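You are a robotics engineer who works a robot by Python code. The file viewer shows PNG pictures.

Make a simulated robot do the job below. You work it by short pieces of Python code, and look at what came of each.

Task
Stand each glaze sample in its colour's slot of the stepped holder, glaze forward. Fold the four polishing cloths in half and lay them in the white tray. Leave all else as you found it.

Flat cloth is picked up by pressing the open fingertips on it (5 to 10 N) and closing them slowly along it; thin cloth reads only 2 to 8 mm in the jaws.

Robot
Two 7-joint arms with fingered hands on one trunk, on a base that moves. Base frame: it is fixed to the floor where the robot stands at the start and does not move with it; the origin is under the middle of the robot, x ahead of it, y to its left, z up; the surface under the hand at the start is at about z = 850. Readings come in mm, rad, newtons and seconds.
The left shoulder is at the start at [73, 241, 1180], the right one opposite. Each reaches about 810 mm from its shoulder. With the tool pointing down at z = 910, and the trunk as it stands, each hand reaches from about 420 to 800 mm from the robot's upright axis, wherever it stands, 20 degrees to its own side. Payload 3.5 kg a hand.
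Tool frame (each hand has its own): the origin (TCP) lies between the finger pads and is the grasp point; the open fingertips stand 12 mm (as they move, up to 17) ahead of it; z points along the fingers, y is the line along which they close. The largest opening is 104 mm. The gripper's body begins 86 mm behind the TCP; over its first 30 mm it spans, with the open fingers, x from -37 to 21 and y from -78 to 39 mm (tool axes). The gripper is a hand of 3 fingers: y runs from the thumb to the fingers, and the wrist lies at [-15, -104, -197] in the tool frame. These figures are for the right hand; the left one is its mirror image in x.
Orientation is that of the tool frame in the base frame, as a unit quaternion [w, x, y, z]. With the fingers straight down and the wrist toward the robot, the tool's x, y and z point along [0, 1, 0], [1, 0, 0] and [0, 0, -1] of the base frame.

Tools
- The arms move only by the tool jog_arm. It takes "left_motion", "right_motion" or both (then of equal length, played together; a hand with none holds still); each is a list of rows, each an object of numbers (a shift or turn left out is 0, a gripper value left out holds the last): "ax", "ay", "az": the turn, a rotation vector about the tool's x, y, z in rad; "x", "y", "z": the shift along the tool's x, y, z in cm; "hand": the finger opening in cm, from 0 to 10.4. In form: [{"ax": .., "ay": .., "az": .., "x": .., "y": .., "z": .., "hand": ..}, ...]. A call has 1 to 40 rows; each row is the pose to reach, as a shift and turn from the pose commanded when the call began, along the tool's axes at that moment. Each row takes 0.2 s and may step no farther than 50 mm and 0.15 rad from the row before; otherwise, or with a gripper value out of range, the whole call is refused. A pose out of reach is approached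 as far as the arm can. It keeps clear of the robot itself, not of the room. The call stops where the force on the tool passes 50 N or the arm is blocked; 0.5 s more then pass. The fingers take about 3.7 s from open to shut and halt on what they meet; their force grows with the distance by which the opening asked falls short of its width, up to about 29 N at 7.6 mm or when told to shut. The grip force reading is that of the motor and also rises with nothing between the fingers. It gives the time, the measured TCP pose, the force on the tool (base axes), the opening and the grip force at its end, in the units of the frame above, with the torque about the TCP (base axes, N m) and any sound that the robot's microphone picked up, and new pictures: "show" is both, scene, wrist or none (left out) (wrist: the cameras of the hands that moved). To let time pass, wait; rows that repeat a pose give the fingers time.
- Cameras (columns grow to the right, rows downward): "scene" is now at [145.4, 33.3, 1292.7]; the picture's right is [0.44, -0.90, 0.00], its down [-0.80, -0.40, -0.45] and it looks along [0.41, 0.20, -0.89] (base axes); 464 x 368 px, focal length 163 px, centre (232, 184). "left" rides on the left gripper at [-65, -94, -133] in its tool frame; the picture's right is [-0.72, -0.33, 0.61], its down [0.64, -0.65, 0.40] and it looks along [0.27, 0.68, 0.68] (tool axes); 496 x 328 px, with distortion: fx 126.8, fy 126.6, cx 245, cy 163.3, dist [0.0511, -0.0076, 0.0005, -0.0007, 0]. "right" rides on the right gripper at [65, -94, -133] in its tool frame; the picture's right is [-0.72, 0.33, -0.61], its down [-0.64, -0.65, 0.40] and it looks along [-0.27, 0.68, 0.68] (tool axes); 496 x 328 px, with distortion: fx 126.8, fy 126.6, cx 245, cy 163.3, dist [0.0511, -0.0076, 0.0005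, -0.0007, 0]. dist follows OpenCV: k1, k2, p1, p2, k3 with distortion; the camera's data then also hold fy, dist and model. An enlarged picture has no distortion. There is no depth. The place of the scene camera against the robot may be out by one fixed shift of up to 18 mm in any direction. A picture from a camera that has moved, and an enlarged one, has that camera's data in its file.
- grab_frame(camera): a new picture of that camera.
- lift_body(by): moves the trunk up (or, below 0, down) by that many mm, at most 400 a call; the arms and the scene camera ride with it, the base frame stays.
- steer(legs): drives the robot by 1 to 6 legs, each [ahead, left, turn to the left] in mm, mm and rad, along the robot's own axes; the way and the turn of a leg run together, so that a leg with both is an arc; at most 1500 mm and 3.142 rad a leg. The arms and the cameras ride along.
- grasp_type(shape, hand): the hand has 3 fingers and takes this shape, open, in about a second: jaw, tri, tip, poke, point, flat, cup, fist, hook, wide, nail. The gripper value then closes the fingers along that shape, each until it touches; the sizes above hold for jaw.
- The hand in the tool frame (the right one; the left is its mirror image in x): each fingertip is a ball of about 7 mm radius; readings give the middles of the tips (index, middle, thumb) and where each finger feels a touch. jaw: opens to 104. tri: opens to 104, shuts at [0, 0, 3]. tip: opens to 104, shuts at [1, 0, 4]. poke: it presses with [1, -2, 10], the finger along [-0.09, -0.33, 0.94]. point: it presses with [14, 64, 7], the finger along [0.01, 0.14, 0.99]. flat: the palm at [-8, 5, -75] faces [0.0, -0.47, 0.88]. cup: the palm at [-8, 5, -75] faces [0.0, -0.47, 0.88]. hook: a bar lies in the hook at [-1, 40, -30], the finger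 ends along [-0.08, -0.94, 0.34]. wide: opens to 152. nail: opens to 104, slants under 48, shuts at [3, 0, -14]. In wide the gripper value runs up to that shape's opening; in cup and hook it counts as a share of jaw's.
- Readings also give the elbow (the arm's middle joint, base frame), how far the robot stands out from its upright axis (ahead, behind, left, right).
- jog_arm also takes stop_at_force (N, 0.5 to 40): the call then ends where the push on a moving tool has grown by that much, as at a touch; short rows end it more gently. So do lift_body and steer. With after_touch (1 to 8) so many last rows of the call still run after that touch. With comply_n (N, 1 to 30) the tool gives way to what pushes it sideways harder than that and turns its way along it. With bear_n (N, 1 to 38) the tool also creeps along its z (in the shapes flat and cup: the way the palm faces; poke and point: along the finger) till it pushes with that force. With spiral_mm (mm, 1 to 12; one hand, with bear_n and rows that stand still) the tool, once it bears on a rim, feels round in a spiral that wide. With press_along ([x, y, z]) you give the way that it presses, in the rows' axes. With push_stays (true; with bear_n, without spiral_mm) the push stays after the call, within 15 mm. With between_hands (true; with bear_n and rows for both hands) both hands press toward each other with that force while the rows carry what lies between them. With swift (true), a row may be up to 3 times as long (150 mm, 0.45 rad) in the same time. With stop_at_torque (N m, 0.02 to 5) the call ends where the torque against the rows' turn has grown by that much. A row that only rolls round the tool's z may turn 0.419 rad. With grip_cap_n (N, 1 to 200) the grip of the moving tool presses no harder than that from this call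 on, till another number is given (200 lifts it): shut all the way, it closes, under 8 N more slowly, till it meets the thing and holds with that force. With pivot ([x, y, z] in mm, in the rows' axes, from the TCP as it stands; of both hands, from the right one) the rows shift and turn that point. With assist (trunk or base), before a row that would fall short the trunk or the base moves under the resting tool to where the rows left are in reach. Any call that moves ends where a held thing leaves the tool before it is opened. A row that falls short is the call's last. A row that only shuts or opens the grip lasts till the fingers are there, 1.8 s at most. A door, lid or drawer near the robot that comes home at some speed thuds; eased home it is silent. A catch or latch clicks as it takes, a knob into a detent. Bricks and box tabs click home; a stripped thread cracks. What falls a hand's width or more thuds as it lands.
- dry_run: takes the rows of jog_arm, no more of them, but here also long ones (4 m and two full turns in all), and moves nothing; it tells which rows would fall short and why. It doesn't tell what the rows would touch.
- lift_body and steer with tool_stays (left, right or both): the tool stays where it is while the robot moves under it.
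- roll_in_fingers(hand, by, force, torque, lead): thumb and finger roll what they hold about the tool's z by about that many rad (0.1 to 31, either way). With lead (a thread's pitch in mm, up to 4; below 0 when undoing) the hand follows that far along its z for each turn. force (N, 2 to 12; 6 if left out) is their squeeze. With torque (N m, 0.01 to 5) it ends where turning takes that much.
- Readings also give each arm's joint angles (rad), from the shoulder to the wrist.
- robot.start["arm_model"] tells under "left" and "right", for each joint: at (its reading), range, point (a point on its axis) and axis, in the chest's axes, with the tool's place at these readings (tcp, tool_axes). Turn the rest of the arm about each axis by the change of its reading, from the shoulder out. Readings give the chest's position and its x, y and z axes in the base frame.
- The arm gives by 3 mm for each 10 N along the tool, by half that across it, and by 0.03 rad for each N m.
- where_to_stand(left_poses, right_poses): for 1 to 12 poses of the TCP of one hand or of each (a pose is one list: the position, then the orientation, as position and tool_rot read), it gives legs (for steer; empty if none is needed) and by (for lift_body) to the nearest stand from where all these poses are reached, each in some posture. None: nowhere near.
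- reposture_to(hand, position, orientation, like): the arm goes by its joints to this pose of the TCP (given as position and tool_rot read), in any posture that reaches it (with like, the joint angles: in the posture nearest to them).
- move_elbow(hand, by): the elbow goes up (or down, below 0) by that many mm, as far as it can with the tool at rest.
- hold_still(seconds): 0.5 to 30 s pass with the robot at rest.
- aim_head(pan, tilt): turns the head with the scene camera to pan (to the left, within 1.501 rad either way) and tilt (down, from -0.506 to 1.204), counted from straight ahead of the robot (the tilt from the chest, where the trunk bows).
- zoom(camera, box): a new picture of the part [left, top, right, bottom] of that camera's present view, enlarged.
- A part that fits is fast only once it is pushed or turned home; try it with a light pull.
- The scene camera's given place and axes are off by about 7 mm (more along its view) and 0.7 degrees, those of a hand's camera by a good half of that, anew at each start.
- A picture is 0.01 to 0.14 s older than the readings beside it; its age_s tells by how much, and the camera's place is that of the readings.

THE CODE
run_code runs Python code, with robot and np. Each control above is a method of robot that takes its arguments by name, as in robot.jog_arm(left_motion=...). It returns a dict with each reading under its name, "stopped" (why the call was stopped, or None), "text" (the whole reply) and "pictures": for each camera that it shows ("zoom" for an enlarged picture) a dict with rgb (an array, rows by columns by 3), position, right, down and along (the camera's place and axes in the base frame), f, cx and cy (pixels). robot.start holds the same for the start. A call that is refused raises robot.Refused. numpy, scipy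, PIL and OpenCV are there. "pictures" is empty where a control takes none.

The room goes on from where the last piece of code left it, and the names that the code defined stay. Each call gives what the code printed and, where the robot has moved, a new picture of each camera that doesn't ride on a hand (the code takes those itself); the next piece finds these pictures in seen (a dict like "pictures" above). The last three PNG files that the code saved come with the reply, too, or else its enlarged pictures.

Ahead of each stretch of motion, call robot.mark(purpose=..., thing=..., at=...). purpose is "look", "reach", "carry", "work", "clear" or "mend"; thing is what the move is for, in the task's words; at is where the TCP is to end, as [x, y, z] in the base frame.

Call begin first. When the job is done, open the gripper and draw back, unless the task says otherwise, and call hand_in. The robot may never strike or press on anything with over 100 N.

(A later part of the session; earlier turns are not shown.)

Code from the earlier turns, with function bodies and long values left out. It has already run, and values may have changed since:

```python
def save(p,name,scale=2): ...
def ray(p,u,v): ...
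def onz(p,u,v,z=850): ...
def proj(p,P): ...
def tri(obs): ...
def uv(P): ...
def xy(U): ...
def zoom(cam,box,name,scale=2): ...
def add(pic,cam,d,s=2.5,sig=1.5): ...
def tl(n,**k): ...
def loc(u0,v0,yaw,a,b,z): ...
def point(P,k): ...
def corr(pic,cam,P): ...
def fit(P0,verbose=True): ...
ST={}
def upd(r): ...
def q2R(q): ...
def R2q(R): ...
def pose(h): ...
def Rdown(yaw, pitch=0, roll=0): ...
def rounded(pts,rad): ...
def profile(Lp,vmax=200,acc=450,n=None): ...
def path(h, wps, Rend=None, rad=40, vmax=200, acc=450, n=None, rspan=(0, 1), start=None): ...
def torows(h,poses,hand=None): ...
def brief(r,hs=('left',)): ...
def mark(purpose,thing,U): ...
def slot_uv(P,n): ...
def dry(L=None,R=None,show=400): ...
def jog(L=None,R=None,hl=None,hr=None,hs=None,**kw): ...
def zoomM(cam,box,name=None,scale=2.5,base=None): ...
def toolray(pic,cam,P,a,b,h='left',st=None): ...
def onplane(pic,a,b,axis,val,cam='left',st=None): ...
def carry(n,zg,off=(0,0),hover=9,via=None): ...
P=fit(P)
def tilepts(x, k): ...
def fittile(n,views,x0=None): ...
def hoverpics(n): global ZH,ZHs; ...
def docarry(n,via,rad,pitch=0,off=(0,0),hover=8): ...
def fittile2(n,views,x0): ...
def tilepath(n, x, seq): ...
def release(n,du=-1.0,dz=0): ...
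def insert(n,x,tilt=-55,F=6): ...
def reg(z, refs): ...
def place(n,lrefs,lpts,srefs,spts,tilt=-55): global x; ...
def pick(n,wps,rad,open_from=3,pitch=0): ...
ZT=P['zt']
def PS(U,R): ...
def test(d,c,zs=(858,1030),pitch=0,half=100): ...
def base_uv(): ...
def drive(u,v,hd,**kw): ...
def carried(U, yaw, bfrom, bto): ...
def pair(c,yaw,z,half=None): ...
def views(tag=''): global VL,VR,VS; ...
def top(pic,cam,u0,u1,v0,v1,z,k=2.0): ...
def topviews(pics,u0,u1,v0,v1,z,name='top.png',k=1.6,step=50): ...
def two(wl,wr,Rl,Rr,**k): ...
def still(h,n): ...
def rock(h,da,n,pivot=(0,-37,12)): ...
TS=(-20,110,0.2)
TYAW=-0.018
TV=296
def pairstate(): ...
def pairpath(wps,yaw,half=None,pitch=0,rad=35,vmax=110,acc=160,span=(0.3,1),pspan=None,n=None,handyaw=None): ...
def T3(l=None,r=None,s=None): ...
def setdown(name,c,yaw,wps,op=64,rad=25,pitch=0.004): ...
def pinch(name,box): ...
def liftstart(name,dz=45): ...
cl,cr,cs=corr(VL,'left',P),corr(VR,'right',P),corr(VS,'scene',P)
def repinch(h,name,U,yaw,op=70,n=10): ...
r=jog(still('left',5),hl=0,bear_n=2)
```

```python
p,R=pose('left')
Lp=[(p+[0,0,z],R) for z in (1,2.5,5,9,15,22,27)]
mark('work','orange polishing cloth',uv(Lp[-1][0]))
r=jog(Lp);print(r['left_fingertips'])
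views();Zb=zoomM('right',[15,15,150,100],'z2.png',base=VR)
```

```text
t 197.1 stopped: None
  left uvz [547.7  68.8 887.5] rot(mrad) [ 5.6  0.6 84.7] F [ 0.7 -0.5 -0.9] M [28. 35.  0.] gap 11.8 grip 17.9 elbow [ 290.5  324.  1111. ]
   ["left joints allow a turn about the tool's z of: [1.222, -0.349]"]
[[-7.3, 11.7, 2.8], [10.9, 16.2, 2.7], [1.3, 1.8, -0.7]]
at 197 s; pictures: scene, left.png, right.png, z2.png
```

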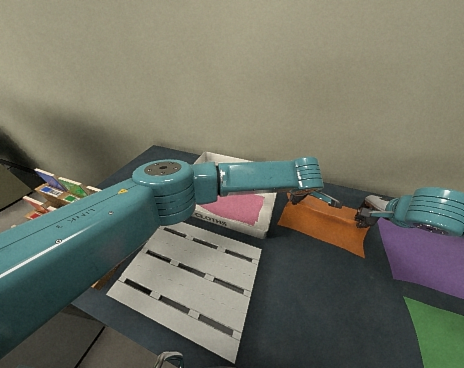

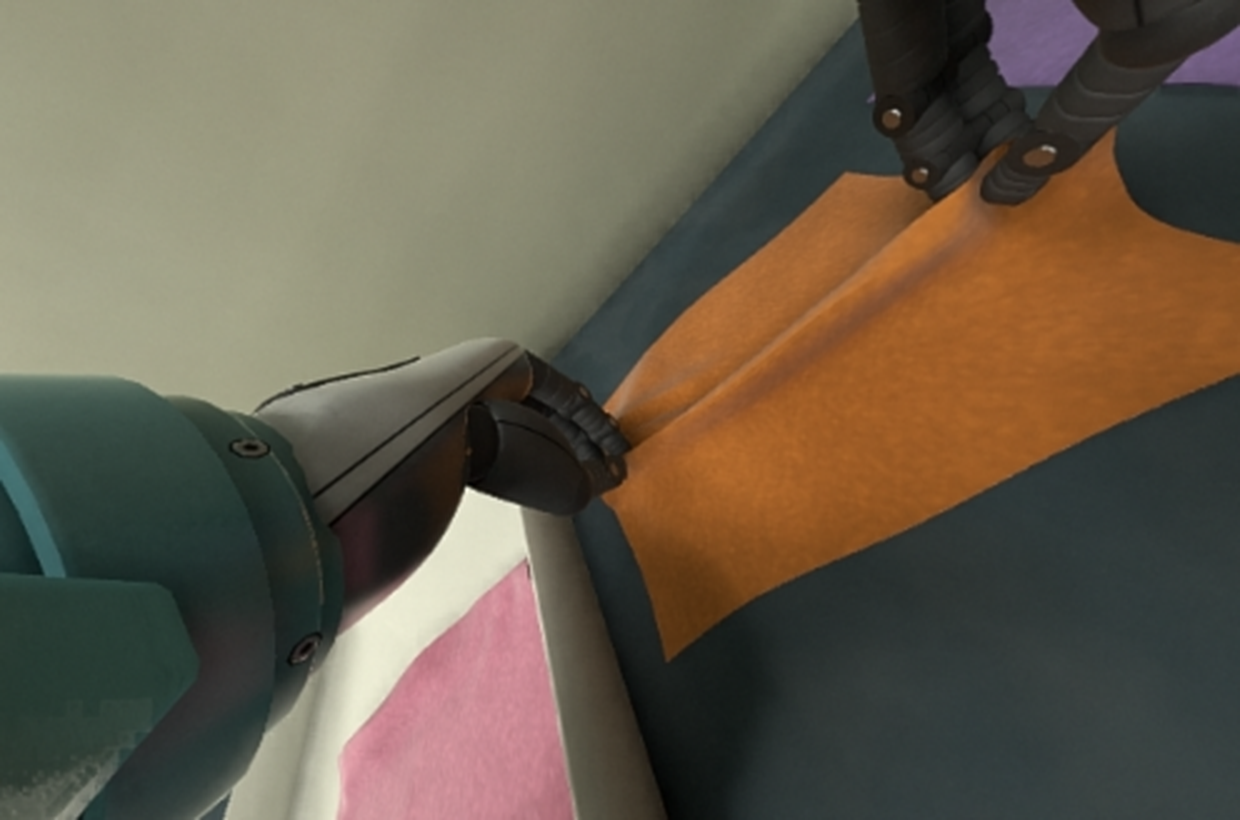

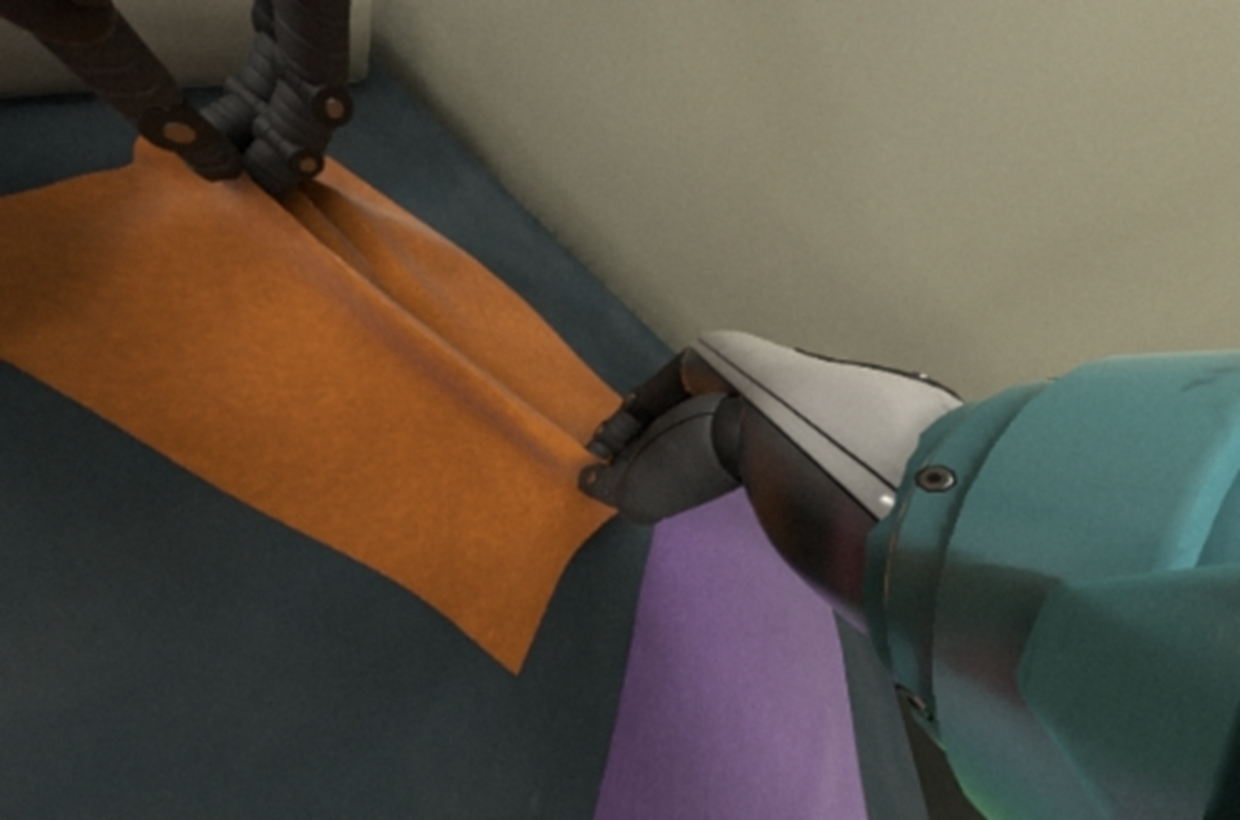

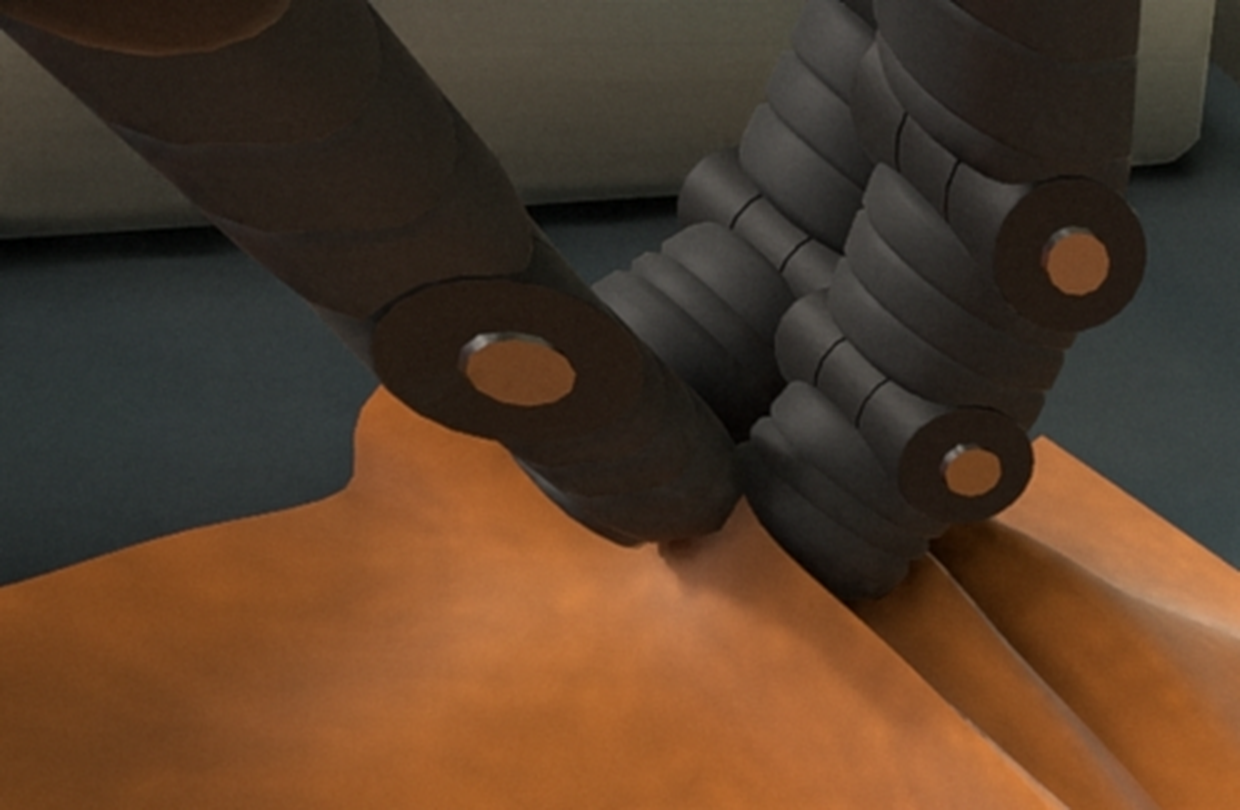

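```python
c0,y0,h0,_=pairstate();print(c0,y0,h0)
Lp,Rp=pairpath([[c0[0],c0[1],1035],[600,190,1035],[680,TV,1020]],TYAW,half=h0+1,pitch=-0.2,rad=[45,60],vmax=130,acc=150,span=(0.3,1))
print(len(Lp));d=dry(Lp,Rp)
if 'every row is in reach' in d['text']:
    mark('carry','orange polishing cloth',uv(Lp[-1][0]))
    r=jog(Lp,Rp)
    print(r['left_fingertips'],r['right_fingertips'])
    views()
```

```text
[539.  -27.5 887.8] -0.089756002291273 96.694286284144
24
    every row is in reach
t 202.3 stopped: None
  left uvz [ 682.1  393.2 1020.6] rot(mrad) [-199.    -5.1   17. ] F [ 0.3 -2.5  0. ] M [62. 48. 40.] gap 5.3 grip 17.7 elbow [ 271.3  484.2 1171. ]
  right uvz [ 677.2  198.6 1020. ] rot(mrad) [-196.5   -1.9   19.8] F [0.3 1.5 0.4] M [25. 66. 60.] gap 1.9 grip 15.9 elbow [ 392.   -52.6 1209. ]
   ["left joints allow a turn about the tool's z of: [0.524, -1.047]", "right joints allow a turn about the tool's z of: [0.524, -0.873]"]
[[-7.3, 11.4, 4.2], [11.5, 13.1, 1.4], [1.4, 4.1, 0.9]] [[4.7, 4.7, 3.7], [-10.8, 2.2, 3.8], [-0.3, -7.2, 2.0]]
at 203 s; pictures: scene, scene.png, left.png, right.png
```

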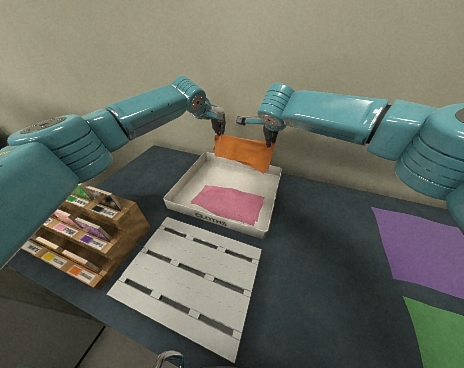

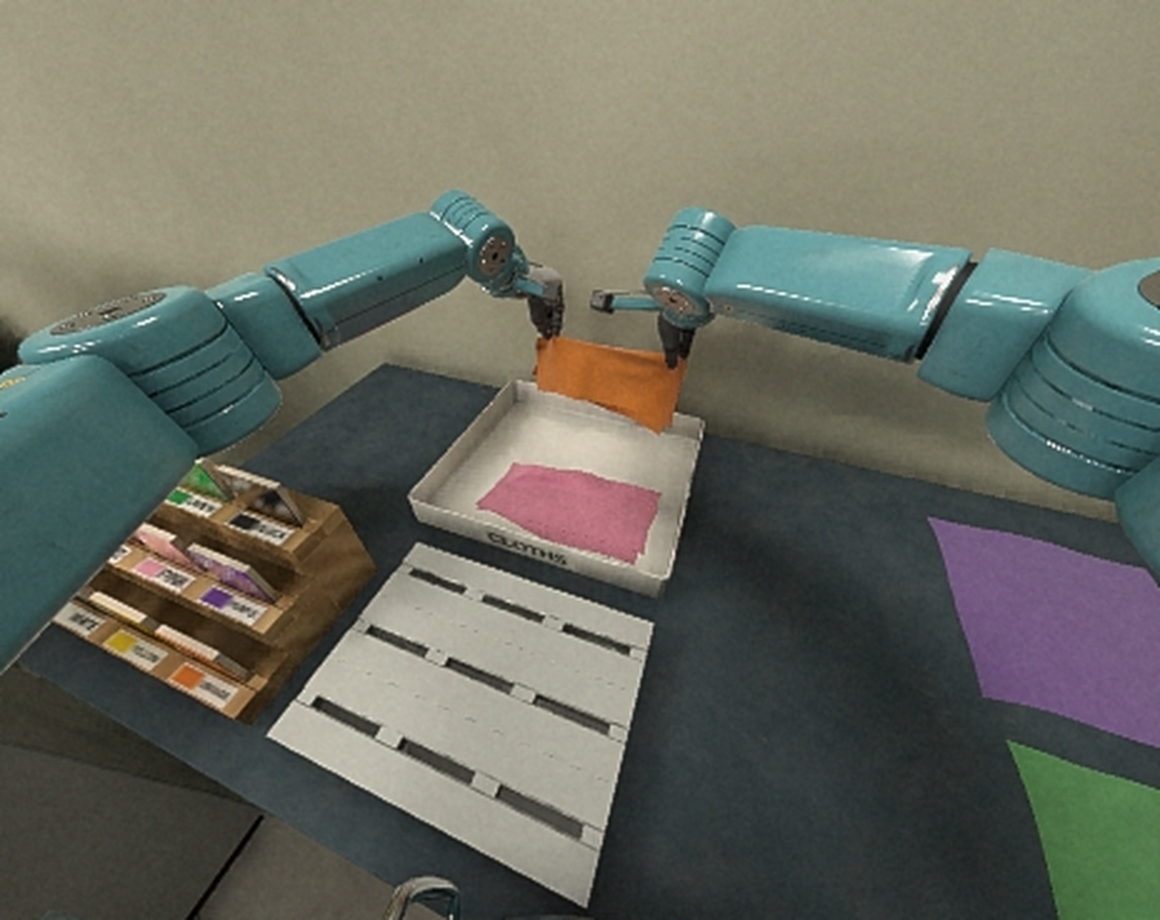

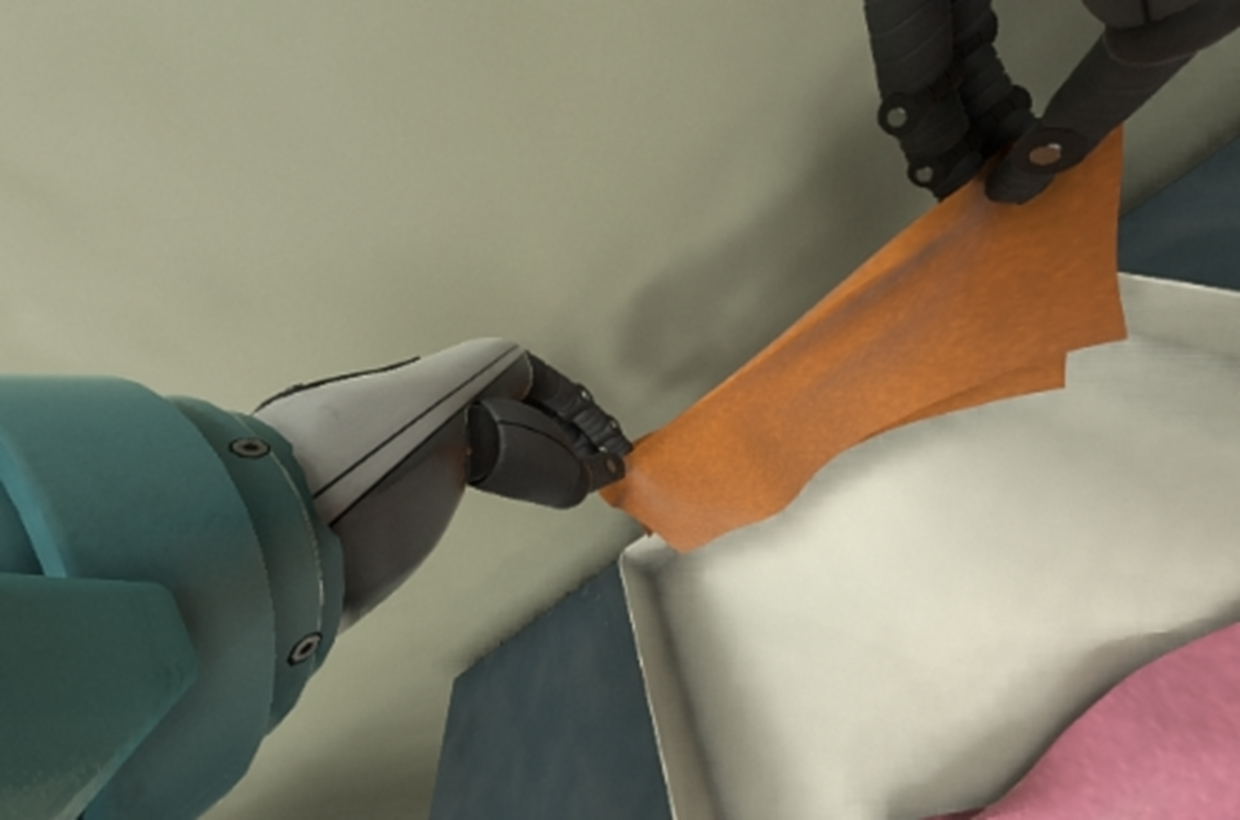

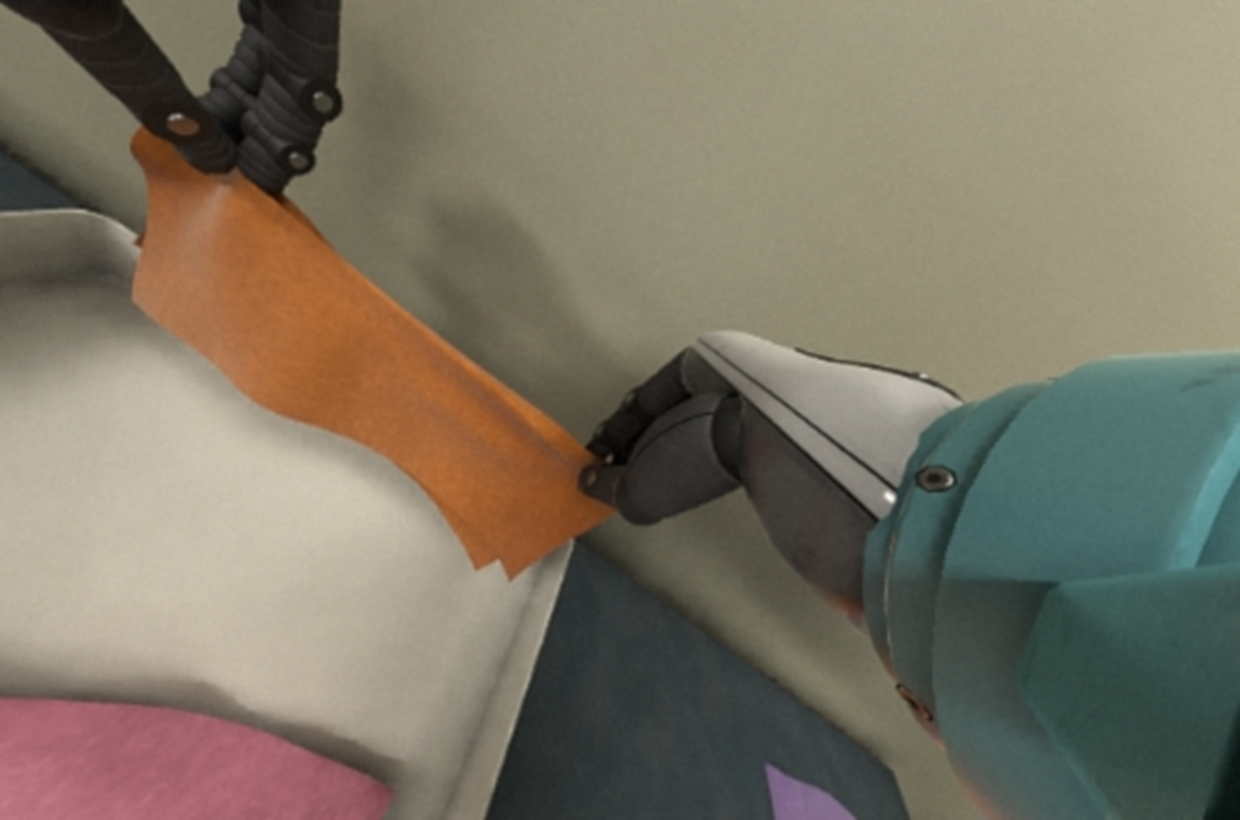

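```python
cl,cr,cs=corr(VL,'left',P),corr(VR,'right',P),corr(VS,'scene',P)
print('right near',T3((1127,339),(511,582)),'right far',T3((1065,387),(476,571)))
print('left near',T3((682,554),(133,298)),'left far',T3((647,536),(136,243)))
print('mid bottom',T3((783,510),(262,407)))
print(ST['left_joint angles'],uv(ST['chest position']))
```

```text
right near (array([655.1, 181.7, 913.1]), [0.3, 0.3]) right far (array([658.6, 201. , 893.7]), [0.1, 0.1])
left near (array([682.9, 424. , 915.9]), [0.6, 0.6]) left far (array([696.4, 435.7, 936.5]), [0.5, 0.5])
mid bottom (array([661.2, 345.7, 932. ]), [0.0, 0.0])
[1.658, 0.326, -1.389, 0.913, 1.091, -0.881, 0.461] [  27.9  116.1 1185.7]
at 203 s; pictures: none, as the robot has not moved
```

```python
Za=zoomM('left',[235,40,460,230],'z1.png',base=VL)
Zb=zoomM('right',[40,40,260,240],'z2.png',base=VR)
Zc_=zoomM('scene',[205,120,285,182],'z3.png',base=VS)
```

```text
at 203 s; pictures: z1.png, z2.png, z3.png
```

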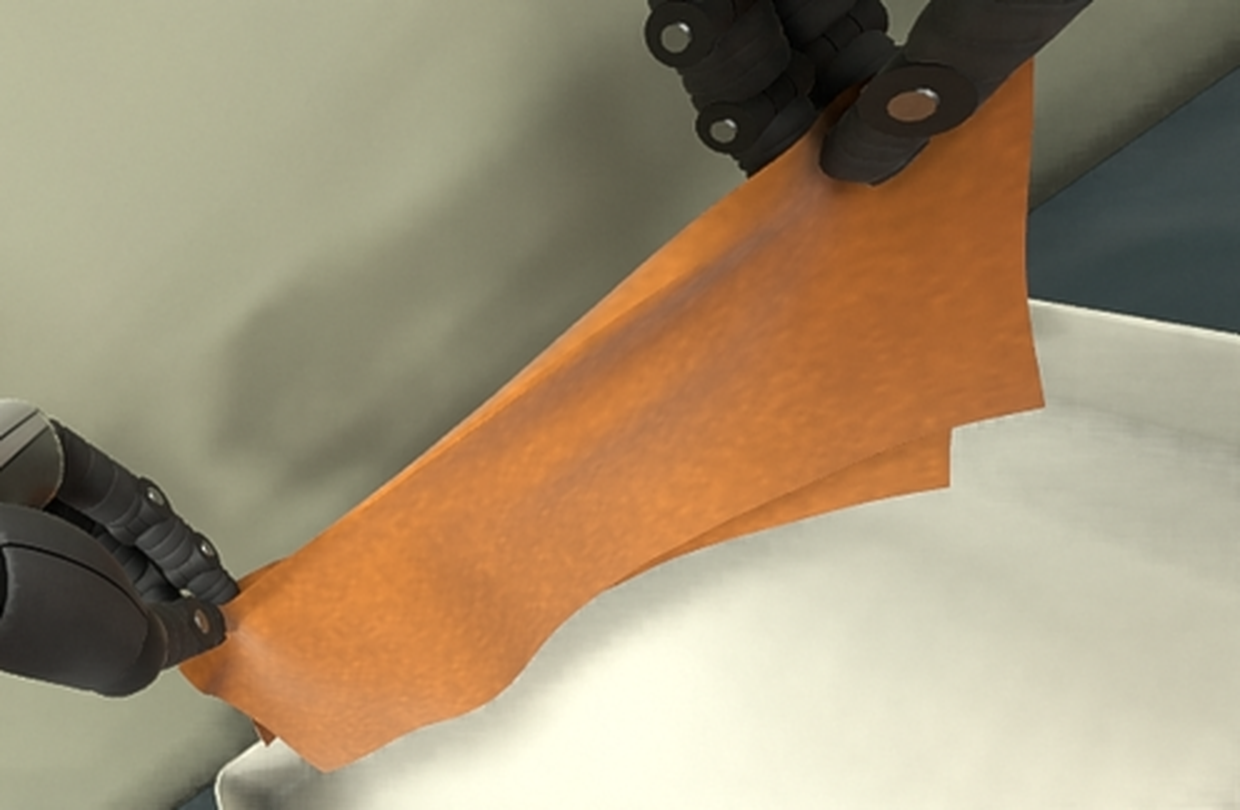

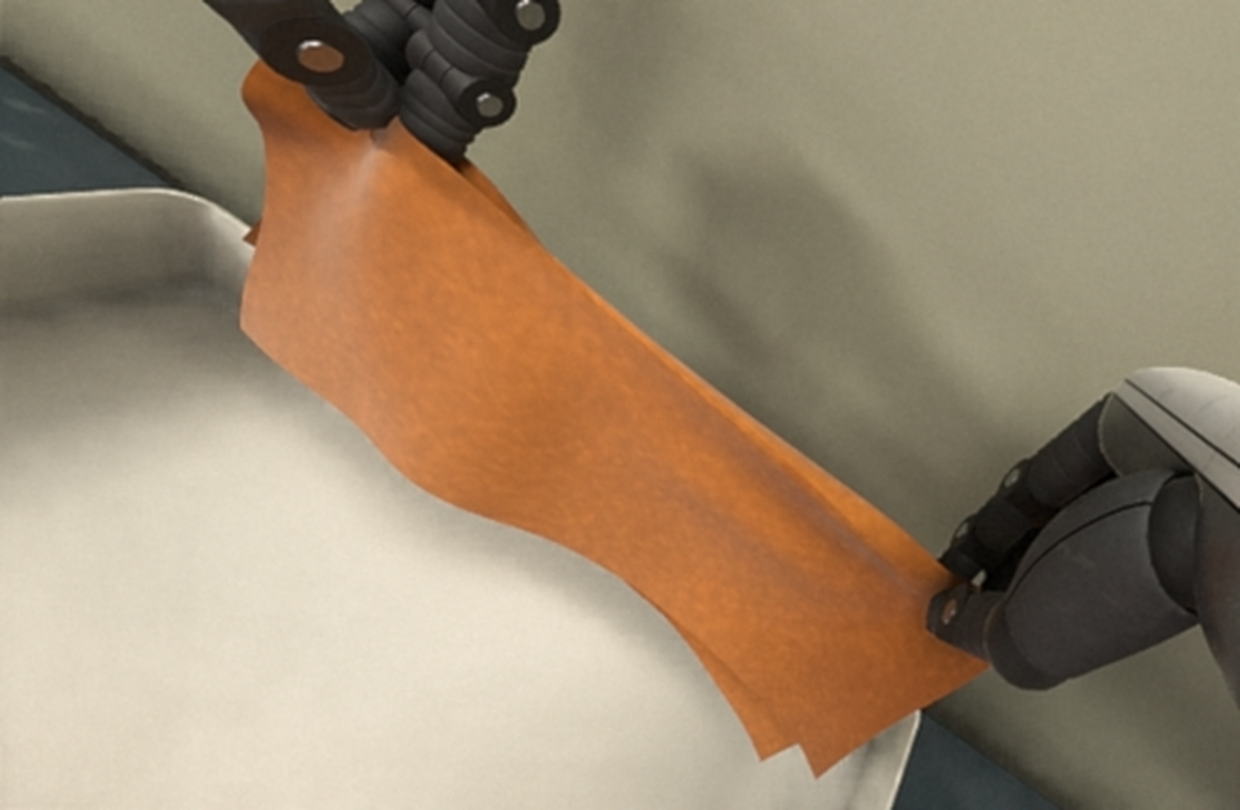

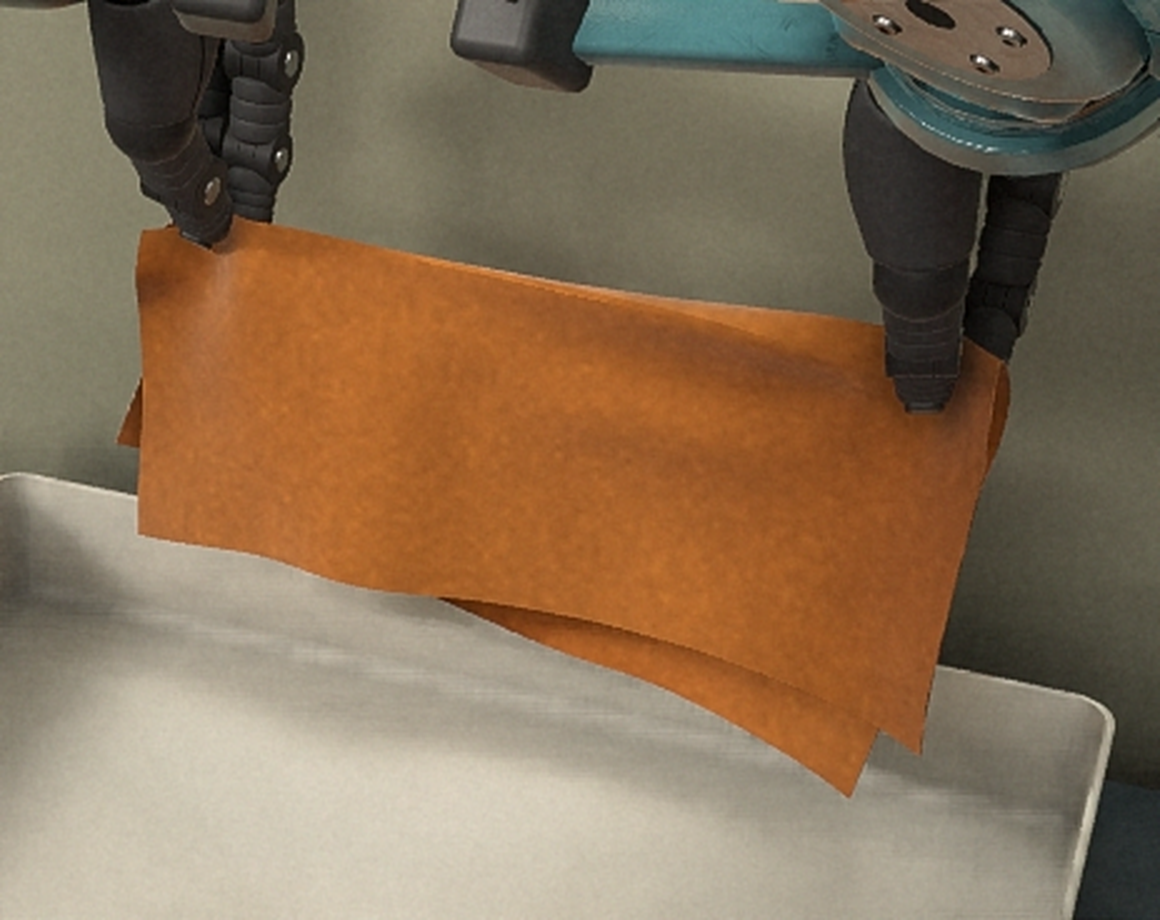

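```python
mark('carry','orange polishing cloth',[556,393,876])
r=upd(robot.move_elbow(hand='left',by=45));brief(r)
c0,y0,h0,_=pairstate()
Lp,Rp=pairpath([[694,TV,988],[660,TV,968],[558,TV,876]],TYAW-0.05,half=h0-2,pitch=-0.02,rad=[12,20],vmax=70,acc=120,span=(0.0,0.4),pspan=(0.3,1),handyaw=TYAW)
print(len(Lp));d=dry(Lp,Rp)
if 'every row is in reach' in d['text'] and uv(r['left_elbow'])[2]>1200:
    r=jog(Lp,Rp)
    views()
    topviews([(VS,'scene'),(VL,'left'),(VR,'right')],390,740,120,510,ZT+6,k=1.4)
```

```text
t 203.6 stopped: None
  left uvz [ 681.8  393.5 1021.2] rot(mrad) [-200.5   -3.8   14.1] F [ 1.3 -1.7  0.2] M [-31. 181. -60.] gap 5.3 grip 17.9 elbow [ 270.8  482.2 1219. ]
18
    every row is in reach
t 207.8 stopped: None
  left uvz [564.4 391.8 875.7] rot(mrad) [-21.6   1.9  25.1] F [1.  0.2 0.8] M [-79. 151. -60.] gap 5.3 grip 17.8 elbow [ 237.   541.1 1185. ]
  right uvz [552.6 200.4 874.8] rot(mrad) [-28.4  -0.3  17.9] F [0.7 1.3 0.2] M [-94.  83. -20.] gap 1.9 grip 15.4 elbow [ 394.8  -76.8 1148. ]
   ["left joints allow a turn about the tool's z of: [0.175, -1.745]", "right joints allow a turn about the tool's z of: [1.047, -1.047]"]
at 208 s; pictures: scene, left.png, right.png, top.png
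```

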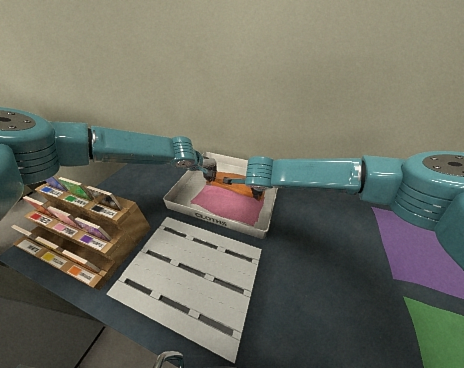

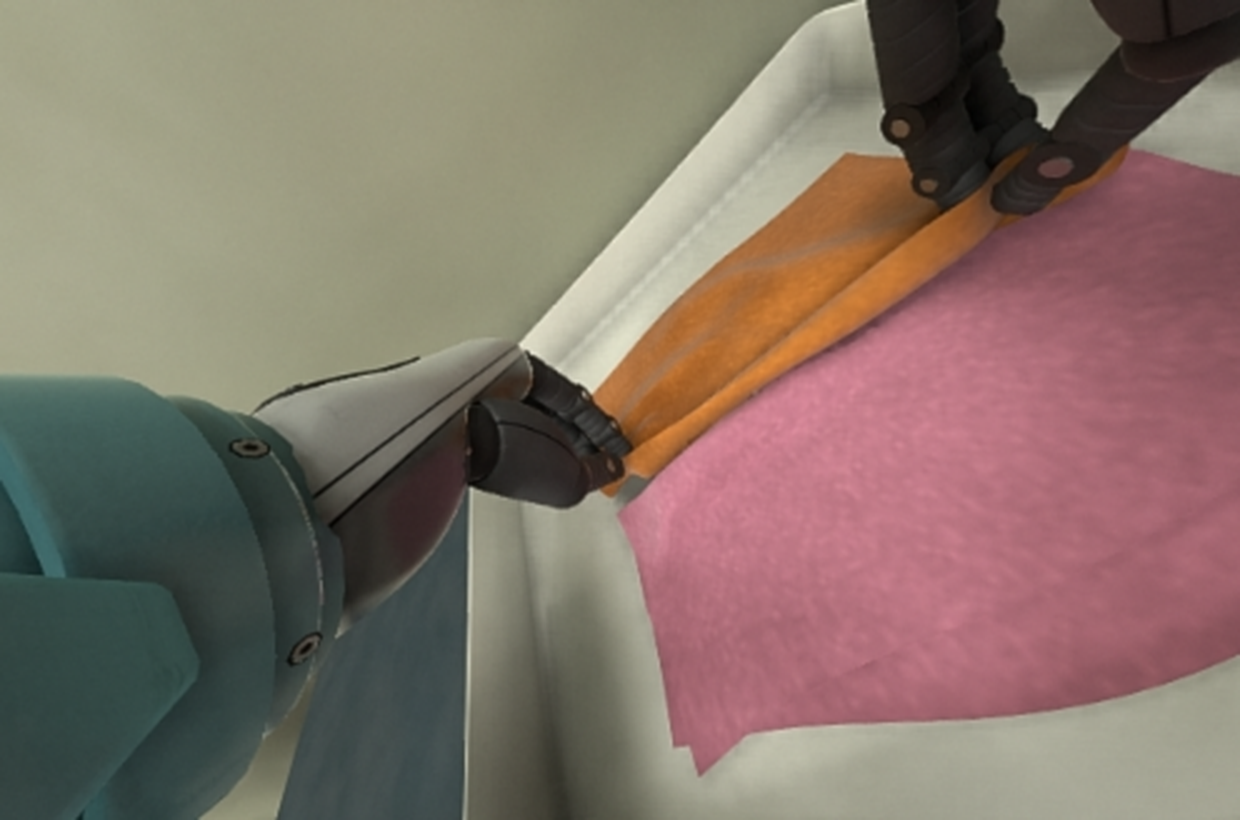

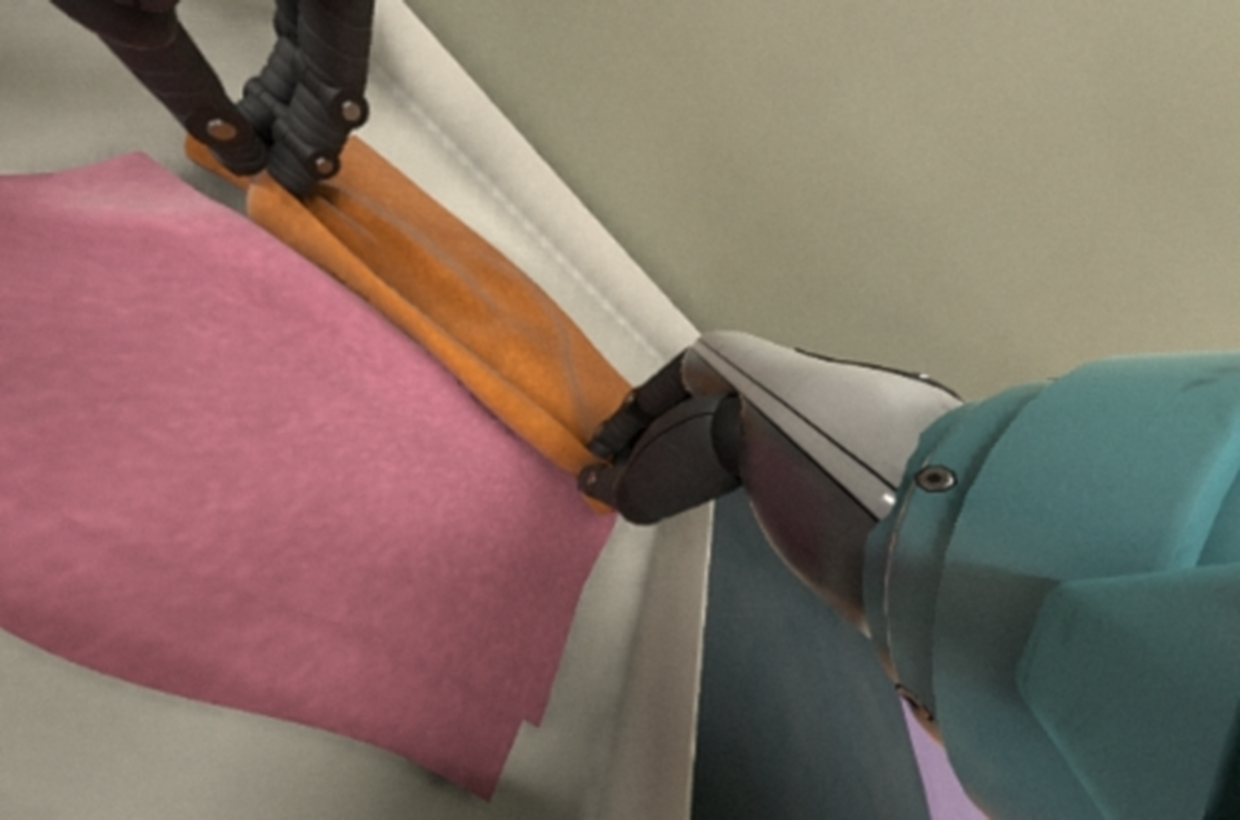

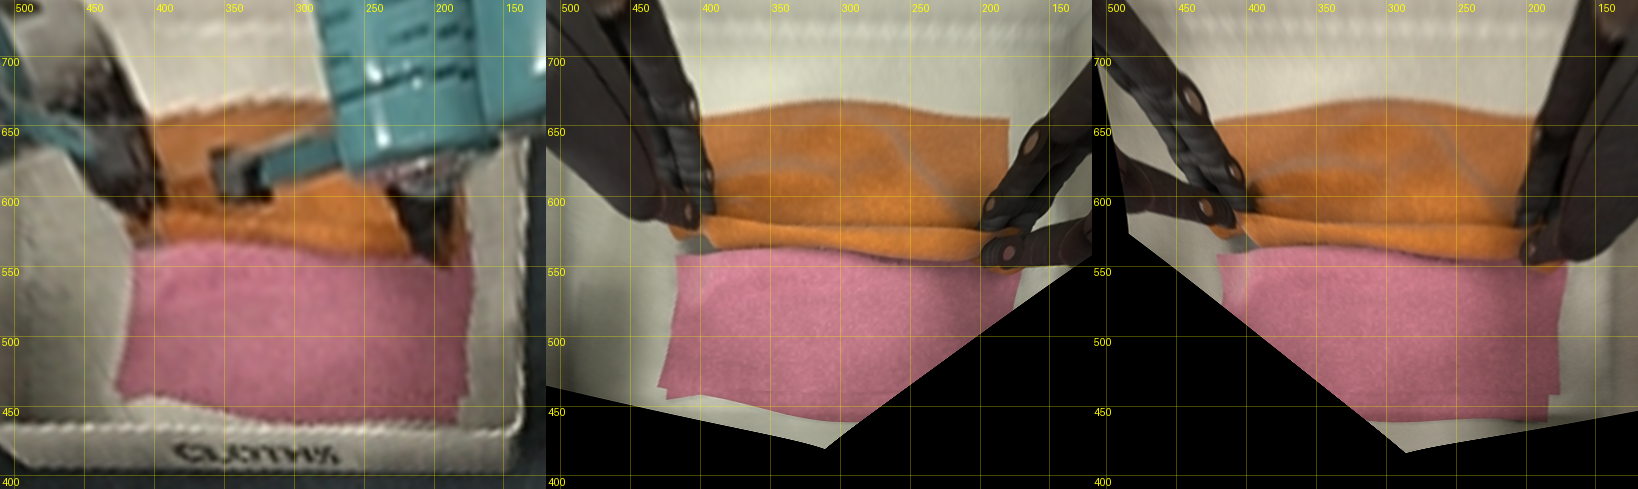

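```python
def letgo(name,du,dz=70,op=30):
    c0,y0,h0,_=pairstate();(pl,Rl),(pr,Rr)=pose('left'),pose('right')
    offs=[[0,0,0],[du*.25,0,.5],[du*.5,0,1],[du*.8,0,2],[du*1.2,0,4],[du*1.7,0,10],[du*2,0,22],[du*2.1,0,dz*.55],[du*2.1,0,dz*.8],[du*2.1,0,dz*.95],[du*2.1,0,dz]]
    Lp=[(pl+xy(o),Rl) for o in offs];Rp=[(pr+xy(o),Rr) for o in offs]
    hs=[14]+[op]*5+[60]*5
    mark('clear',name+' polishing cloth',uv(Lp[-1][0]))
    r=jog(Lp,Rp,hl=hs,hr=hs)
    views();topviews([(VS,'scene'),(VL,'left'),(VR,'right')],390,740,120,510,ZT+7,k=1.4);return r
r=letgo('orange',-12)
Zb=zoomM('scene',[180,150,285,235],'z2.png',base=VS)
Za=zoomM('left',[230,60,470,260],'z1.png',base=VL)
```

```text
t 211.1 stopped: None
  left uvz [539.1 392.3 945.7] rot(mrad) [-21.6   1.9  25.1] F [ 0.5 -0.6  0.3] M [ 53. 101.  30.] gap 60.8 grip 0.0 elbow [ 213.6  564.8 1225. ]
  right uvz [527.2 200.1 944.9] rot(mrad) [-28.4  -0.3  17.9] F [ 0.5  0.5 -0.2] M [-42.  40. -20.] gap 58.5 grip 0.1 elbow [ 398.4  -87.9 1188. ]
   ["left joints allow a turn about the tool's z of: [1.571, -2.094]", "right joints allow a turn about the tool's z of: [1.396, -1.222]"]
at 211 s; pictures: scene, top.png, z2.png, z1.png
```

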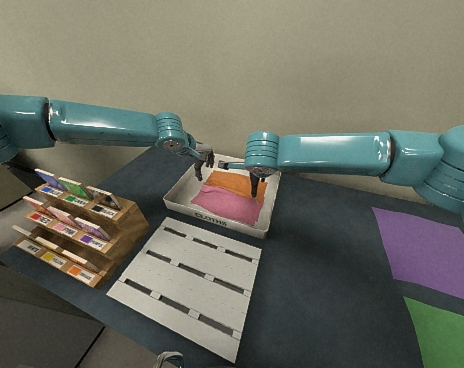

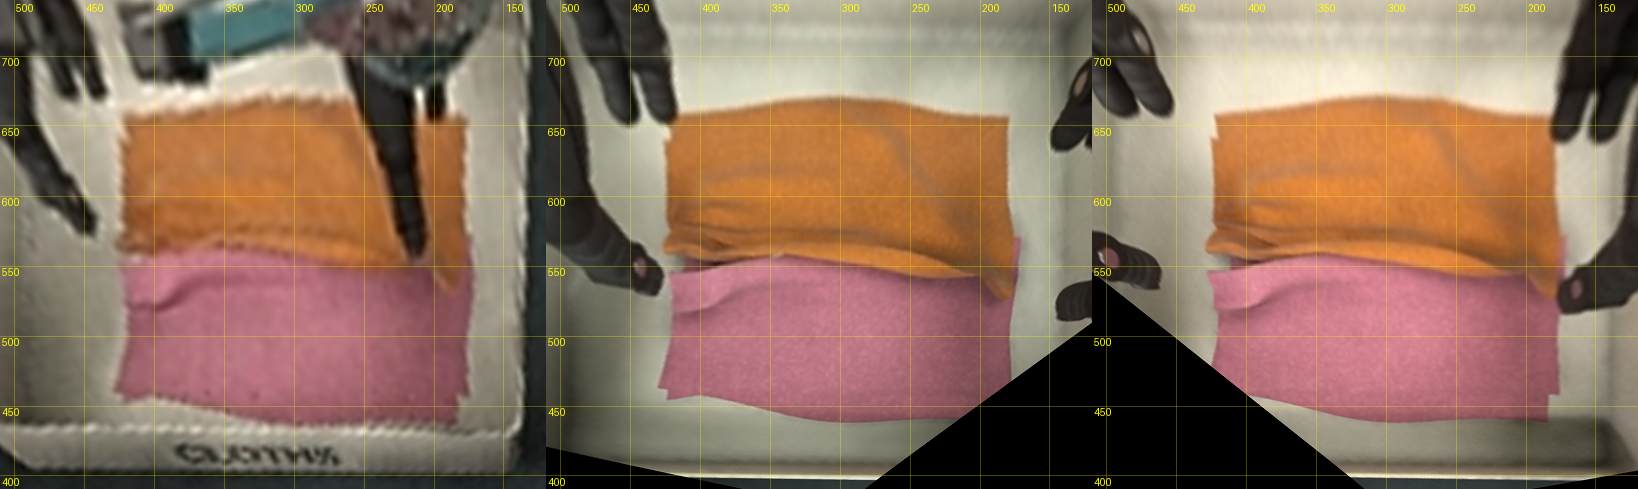

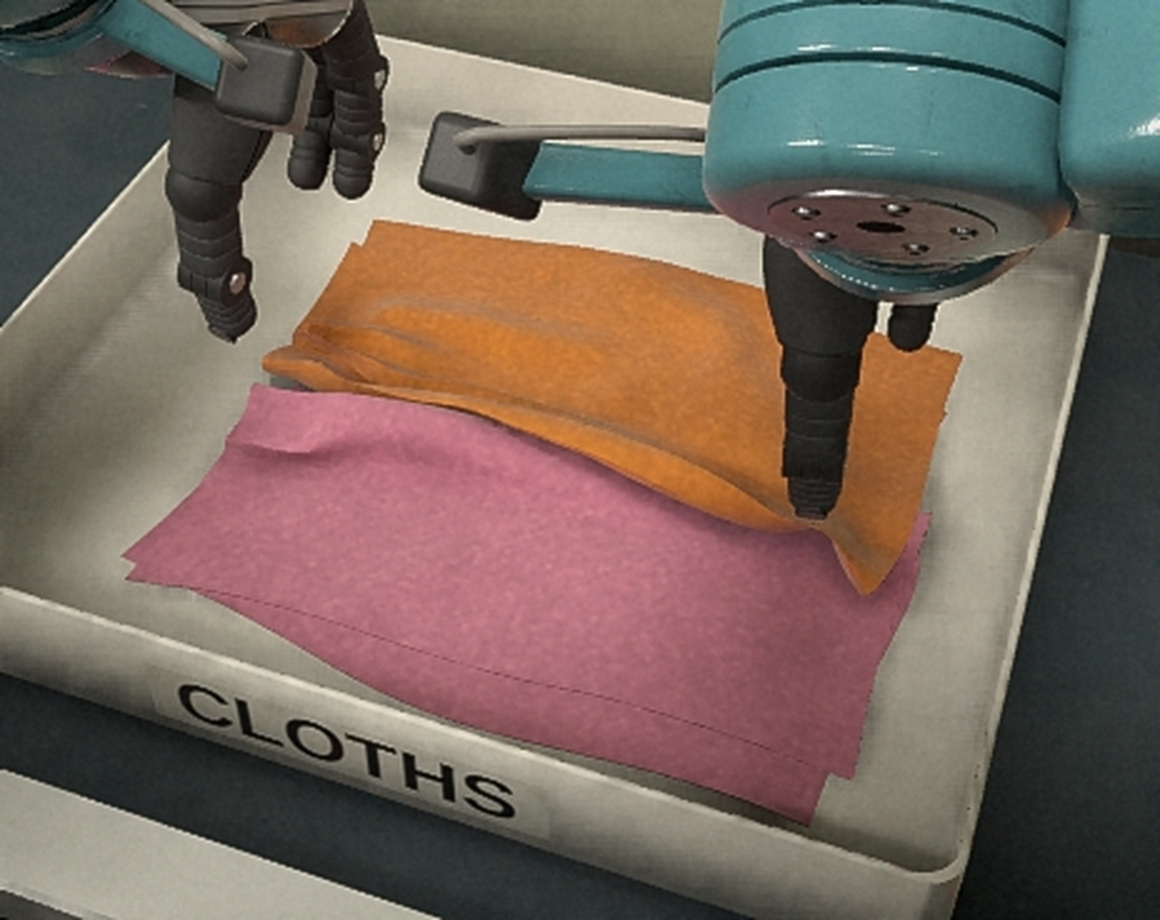

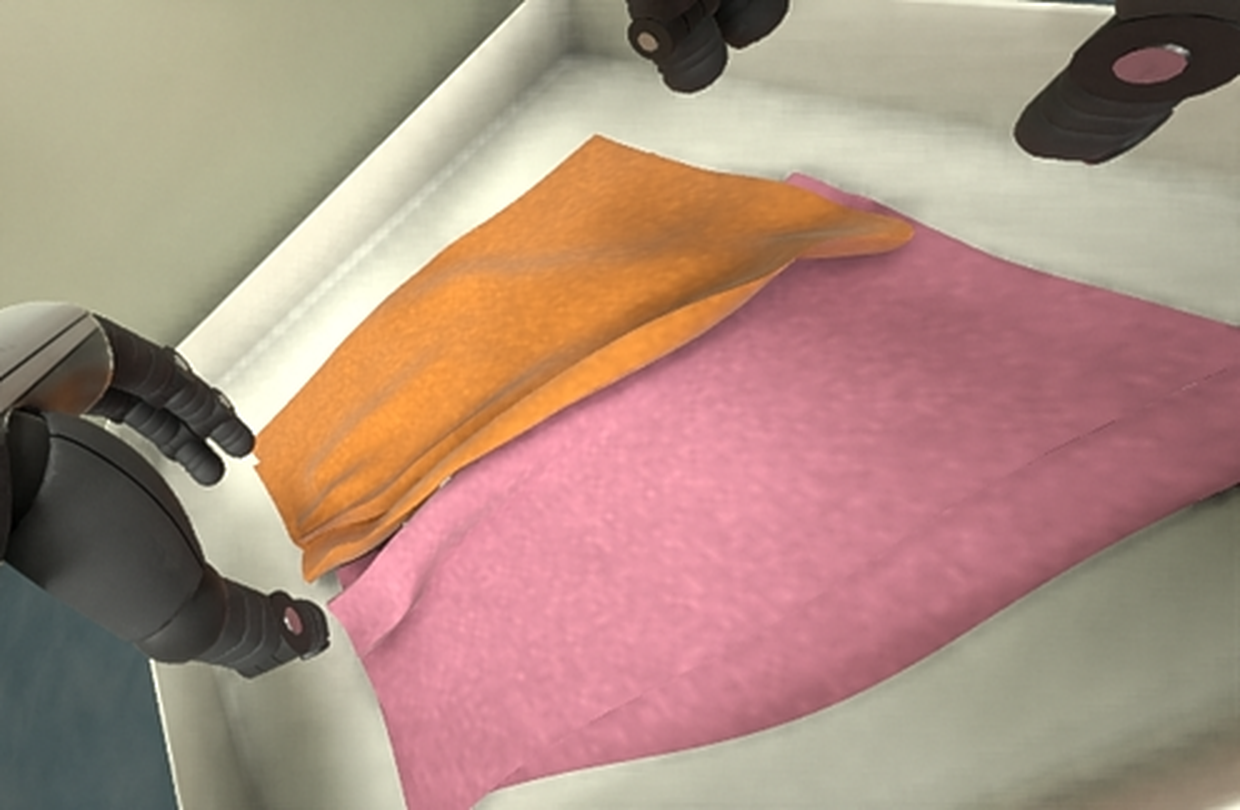

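```python
def pairpose(c,yaw,bto,half=100,pitch=0):
    cc,yy=carried(c,yaw,base_uv(),bto);a,b=pair(cc,yy,c[2],half)
    return (xy(a),Rdown(yy,pitch)),(xy(b),Rdown(yy,pitch))
def trystand(bto,seq):
    ps=[pairpose(c,y,bto) for c,y in seq];return dry([p[0] for p in ps],[p[1] for p in ps],show=600)
SU=(-20,-20,-0.33)
trystand(SU,[([465,-285,965],-0.025),([541,-325,900],-0.025),([541,-325,860],-0.025),([541,-325,1030],-0.025),([470,-200,1045],-0.3)])
SG=(-170,-20,-0.45)
trystand(SG,[([248,-321,965],-0.075),([248,-321,860],-0.075),([248,-321,1030],-0.075),([300,-250,1045],-0.45)]);
```

```text
    every row is in reach
    every row is in reach
at 211 s; pictures: scene
```

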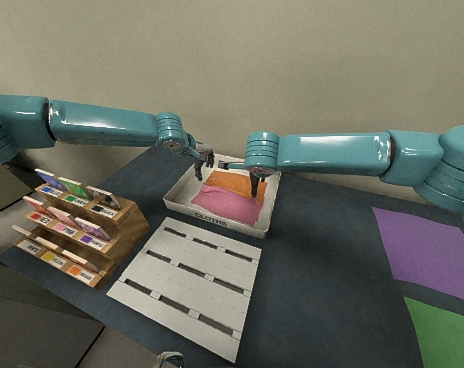

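```python
import inspect
print(base_uv(), pairstate())
```

```text
[-24.2 107.1   0.2] (array([533.2, 296.2, 945.3]), np.float64(-0.06188841820647424), np.float64(96.28148835575819), np.float64(0.8000000000000682))
at 211 s; pictures: none, as the robot has not moved
```

```python
views()
b=base_uv();print(b,SU,SG,TS)
U,y=carried([465,-285,965],-0.025,b,SU);print(U,y)
print(pose('left'),pose('right'))
Lp,Rp=pairpath([U],y,half=100,pitch=0.004,vmax=150,acc=260)
dry(Lp,Rp)
trystand(SU,[([465,-285,965],-0.025),([541,-325,900],-0.025),([541,-325,860],-0.025),([541,-325,960],-0.025),([470,-200,1045],-0.025)])
save(VS,'scene.png',2.5)
```

```text
[-24.2 107.1   0.2] (-20, -20, -0.33) (-170, -20, -0.45) (-20, 110, 0.2)
[np.float64(528.1718487109346), np.float64(124.70515150076582), 965] 0.507
(array([439.5, 501.4, 945.7]), Rotation.from_matrix(array([[-0.2,  1. ,  0. ],
                            [ 1. ,  0.2,  0. ],
                            [ 0. ,  0. , -1. ]]))) (array([470.2, 311.3, 944.9]), Rotation.from_matrix(array([[-0.2,  1. ,  0. ],
                            [ 1. ,  0.2,  0. ],
                            [-0. ,  0. , -1. ]])))
    every row is in reach
    every row is in reach
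at 211 s; pictures: scene, left.png, right.png, scene.png
```

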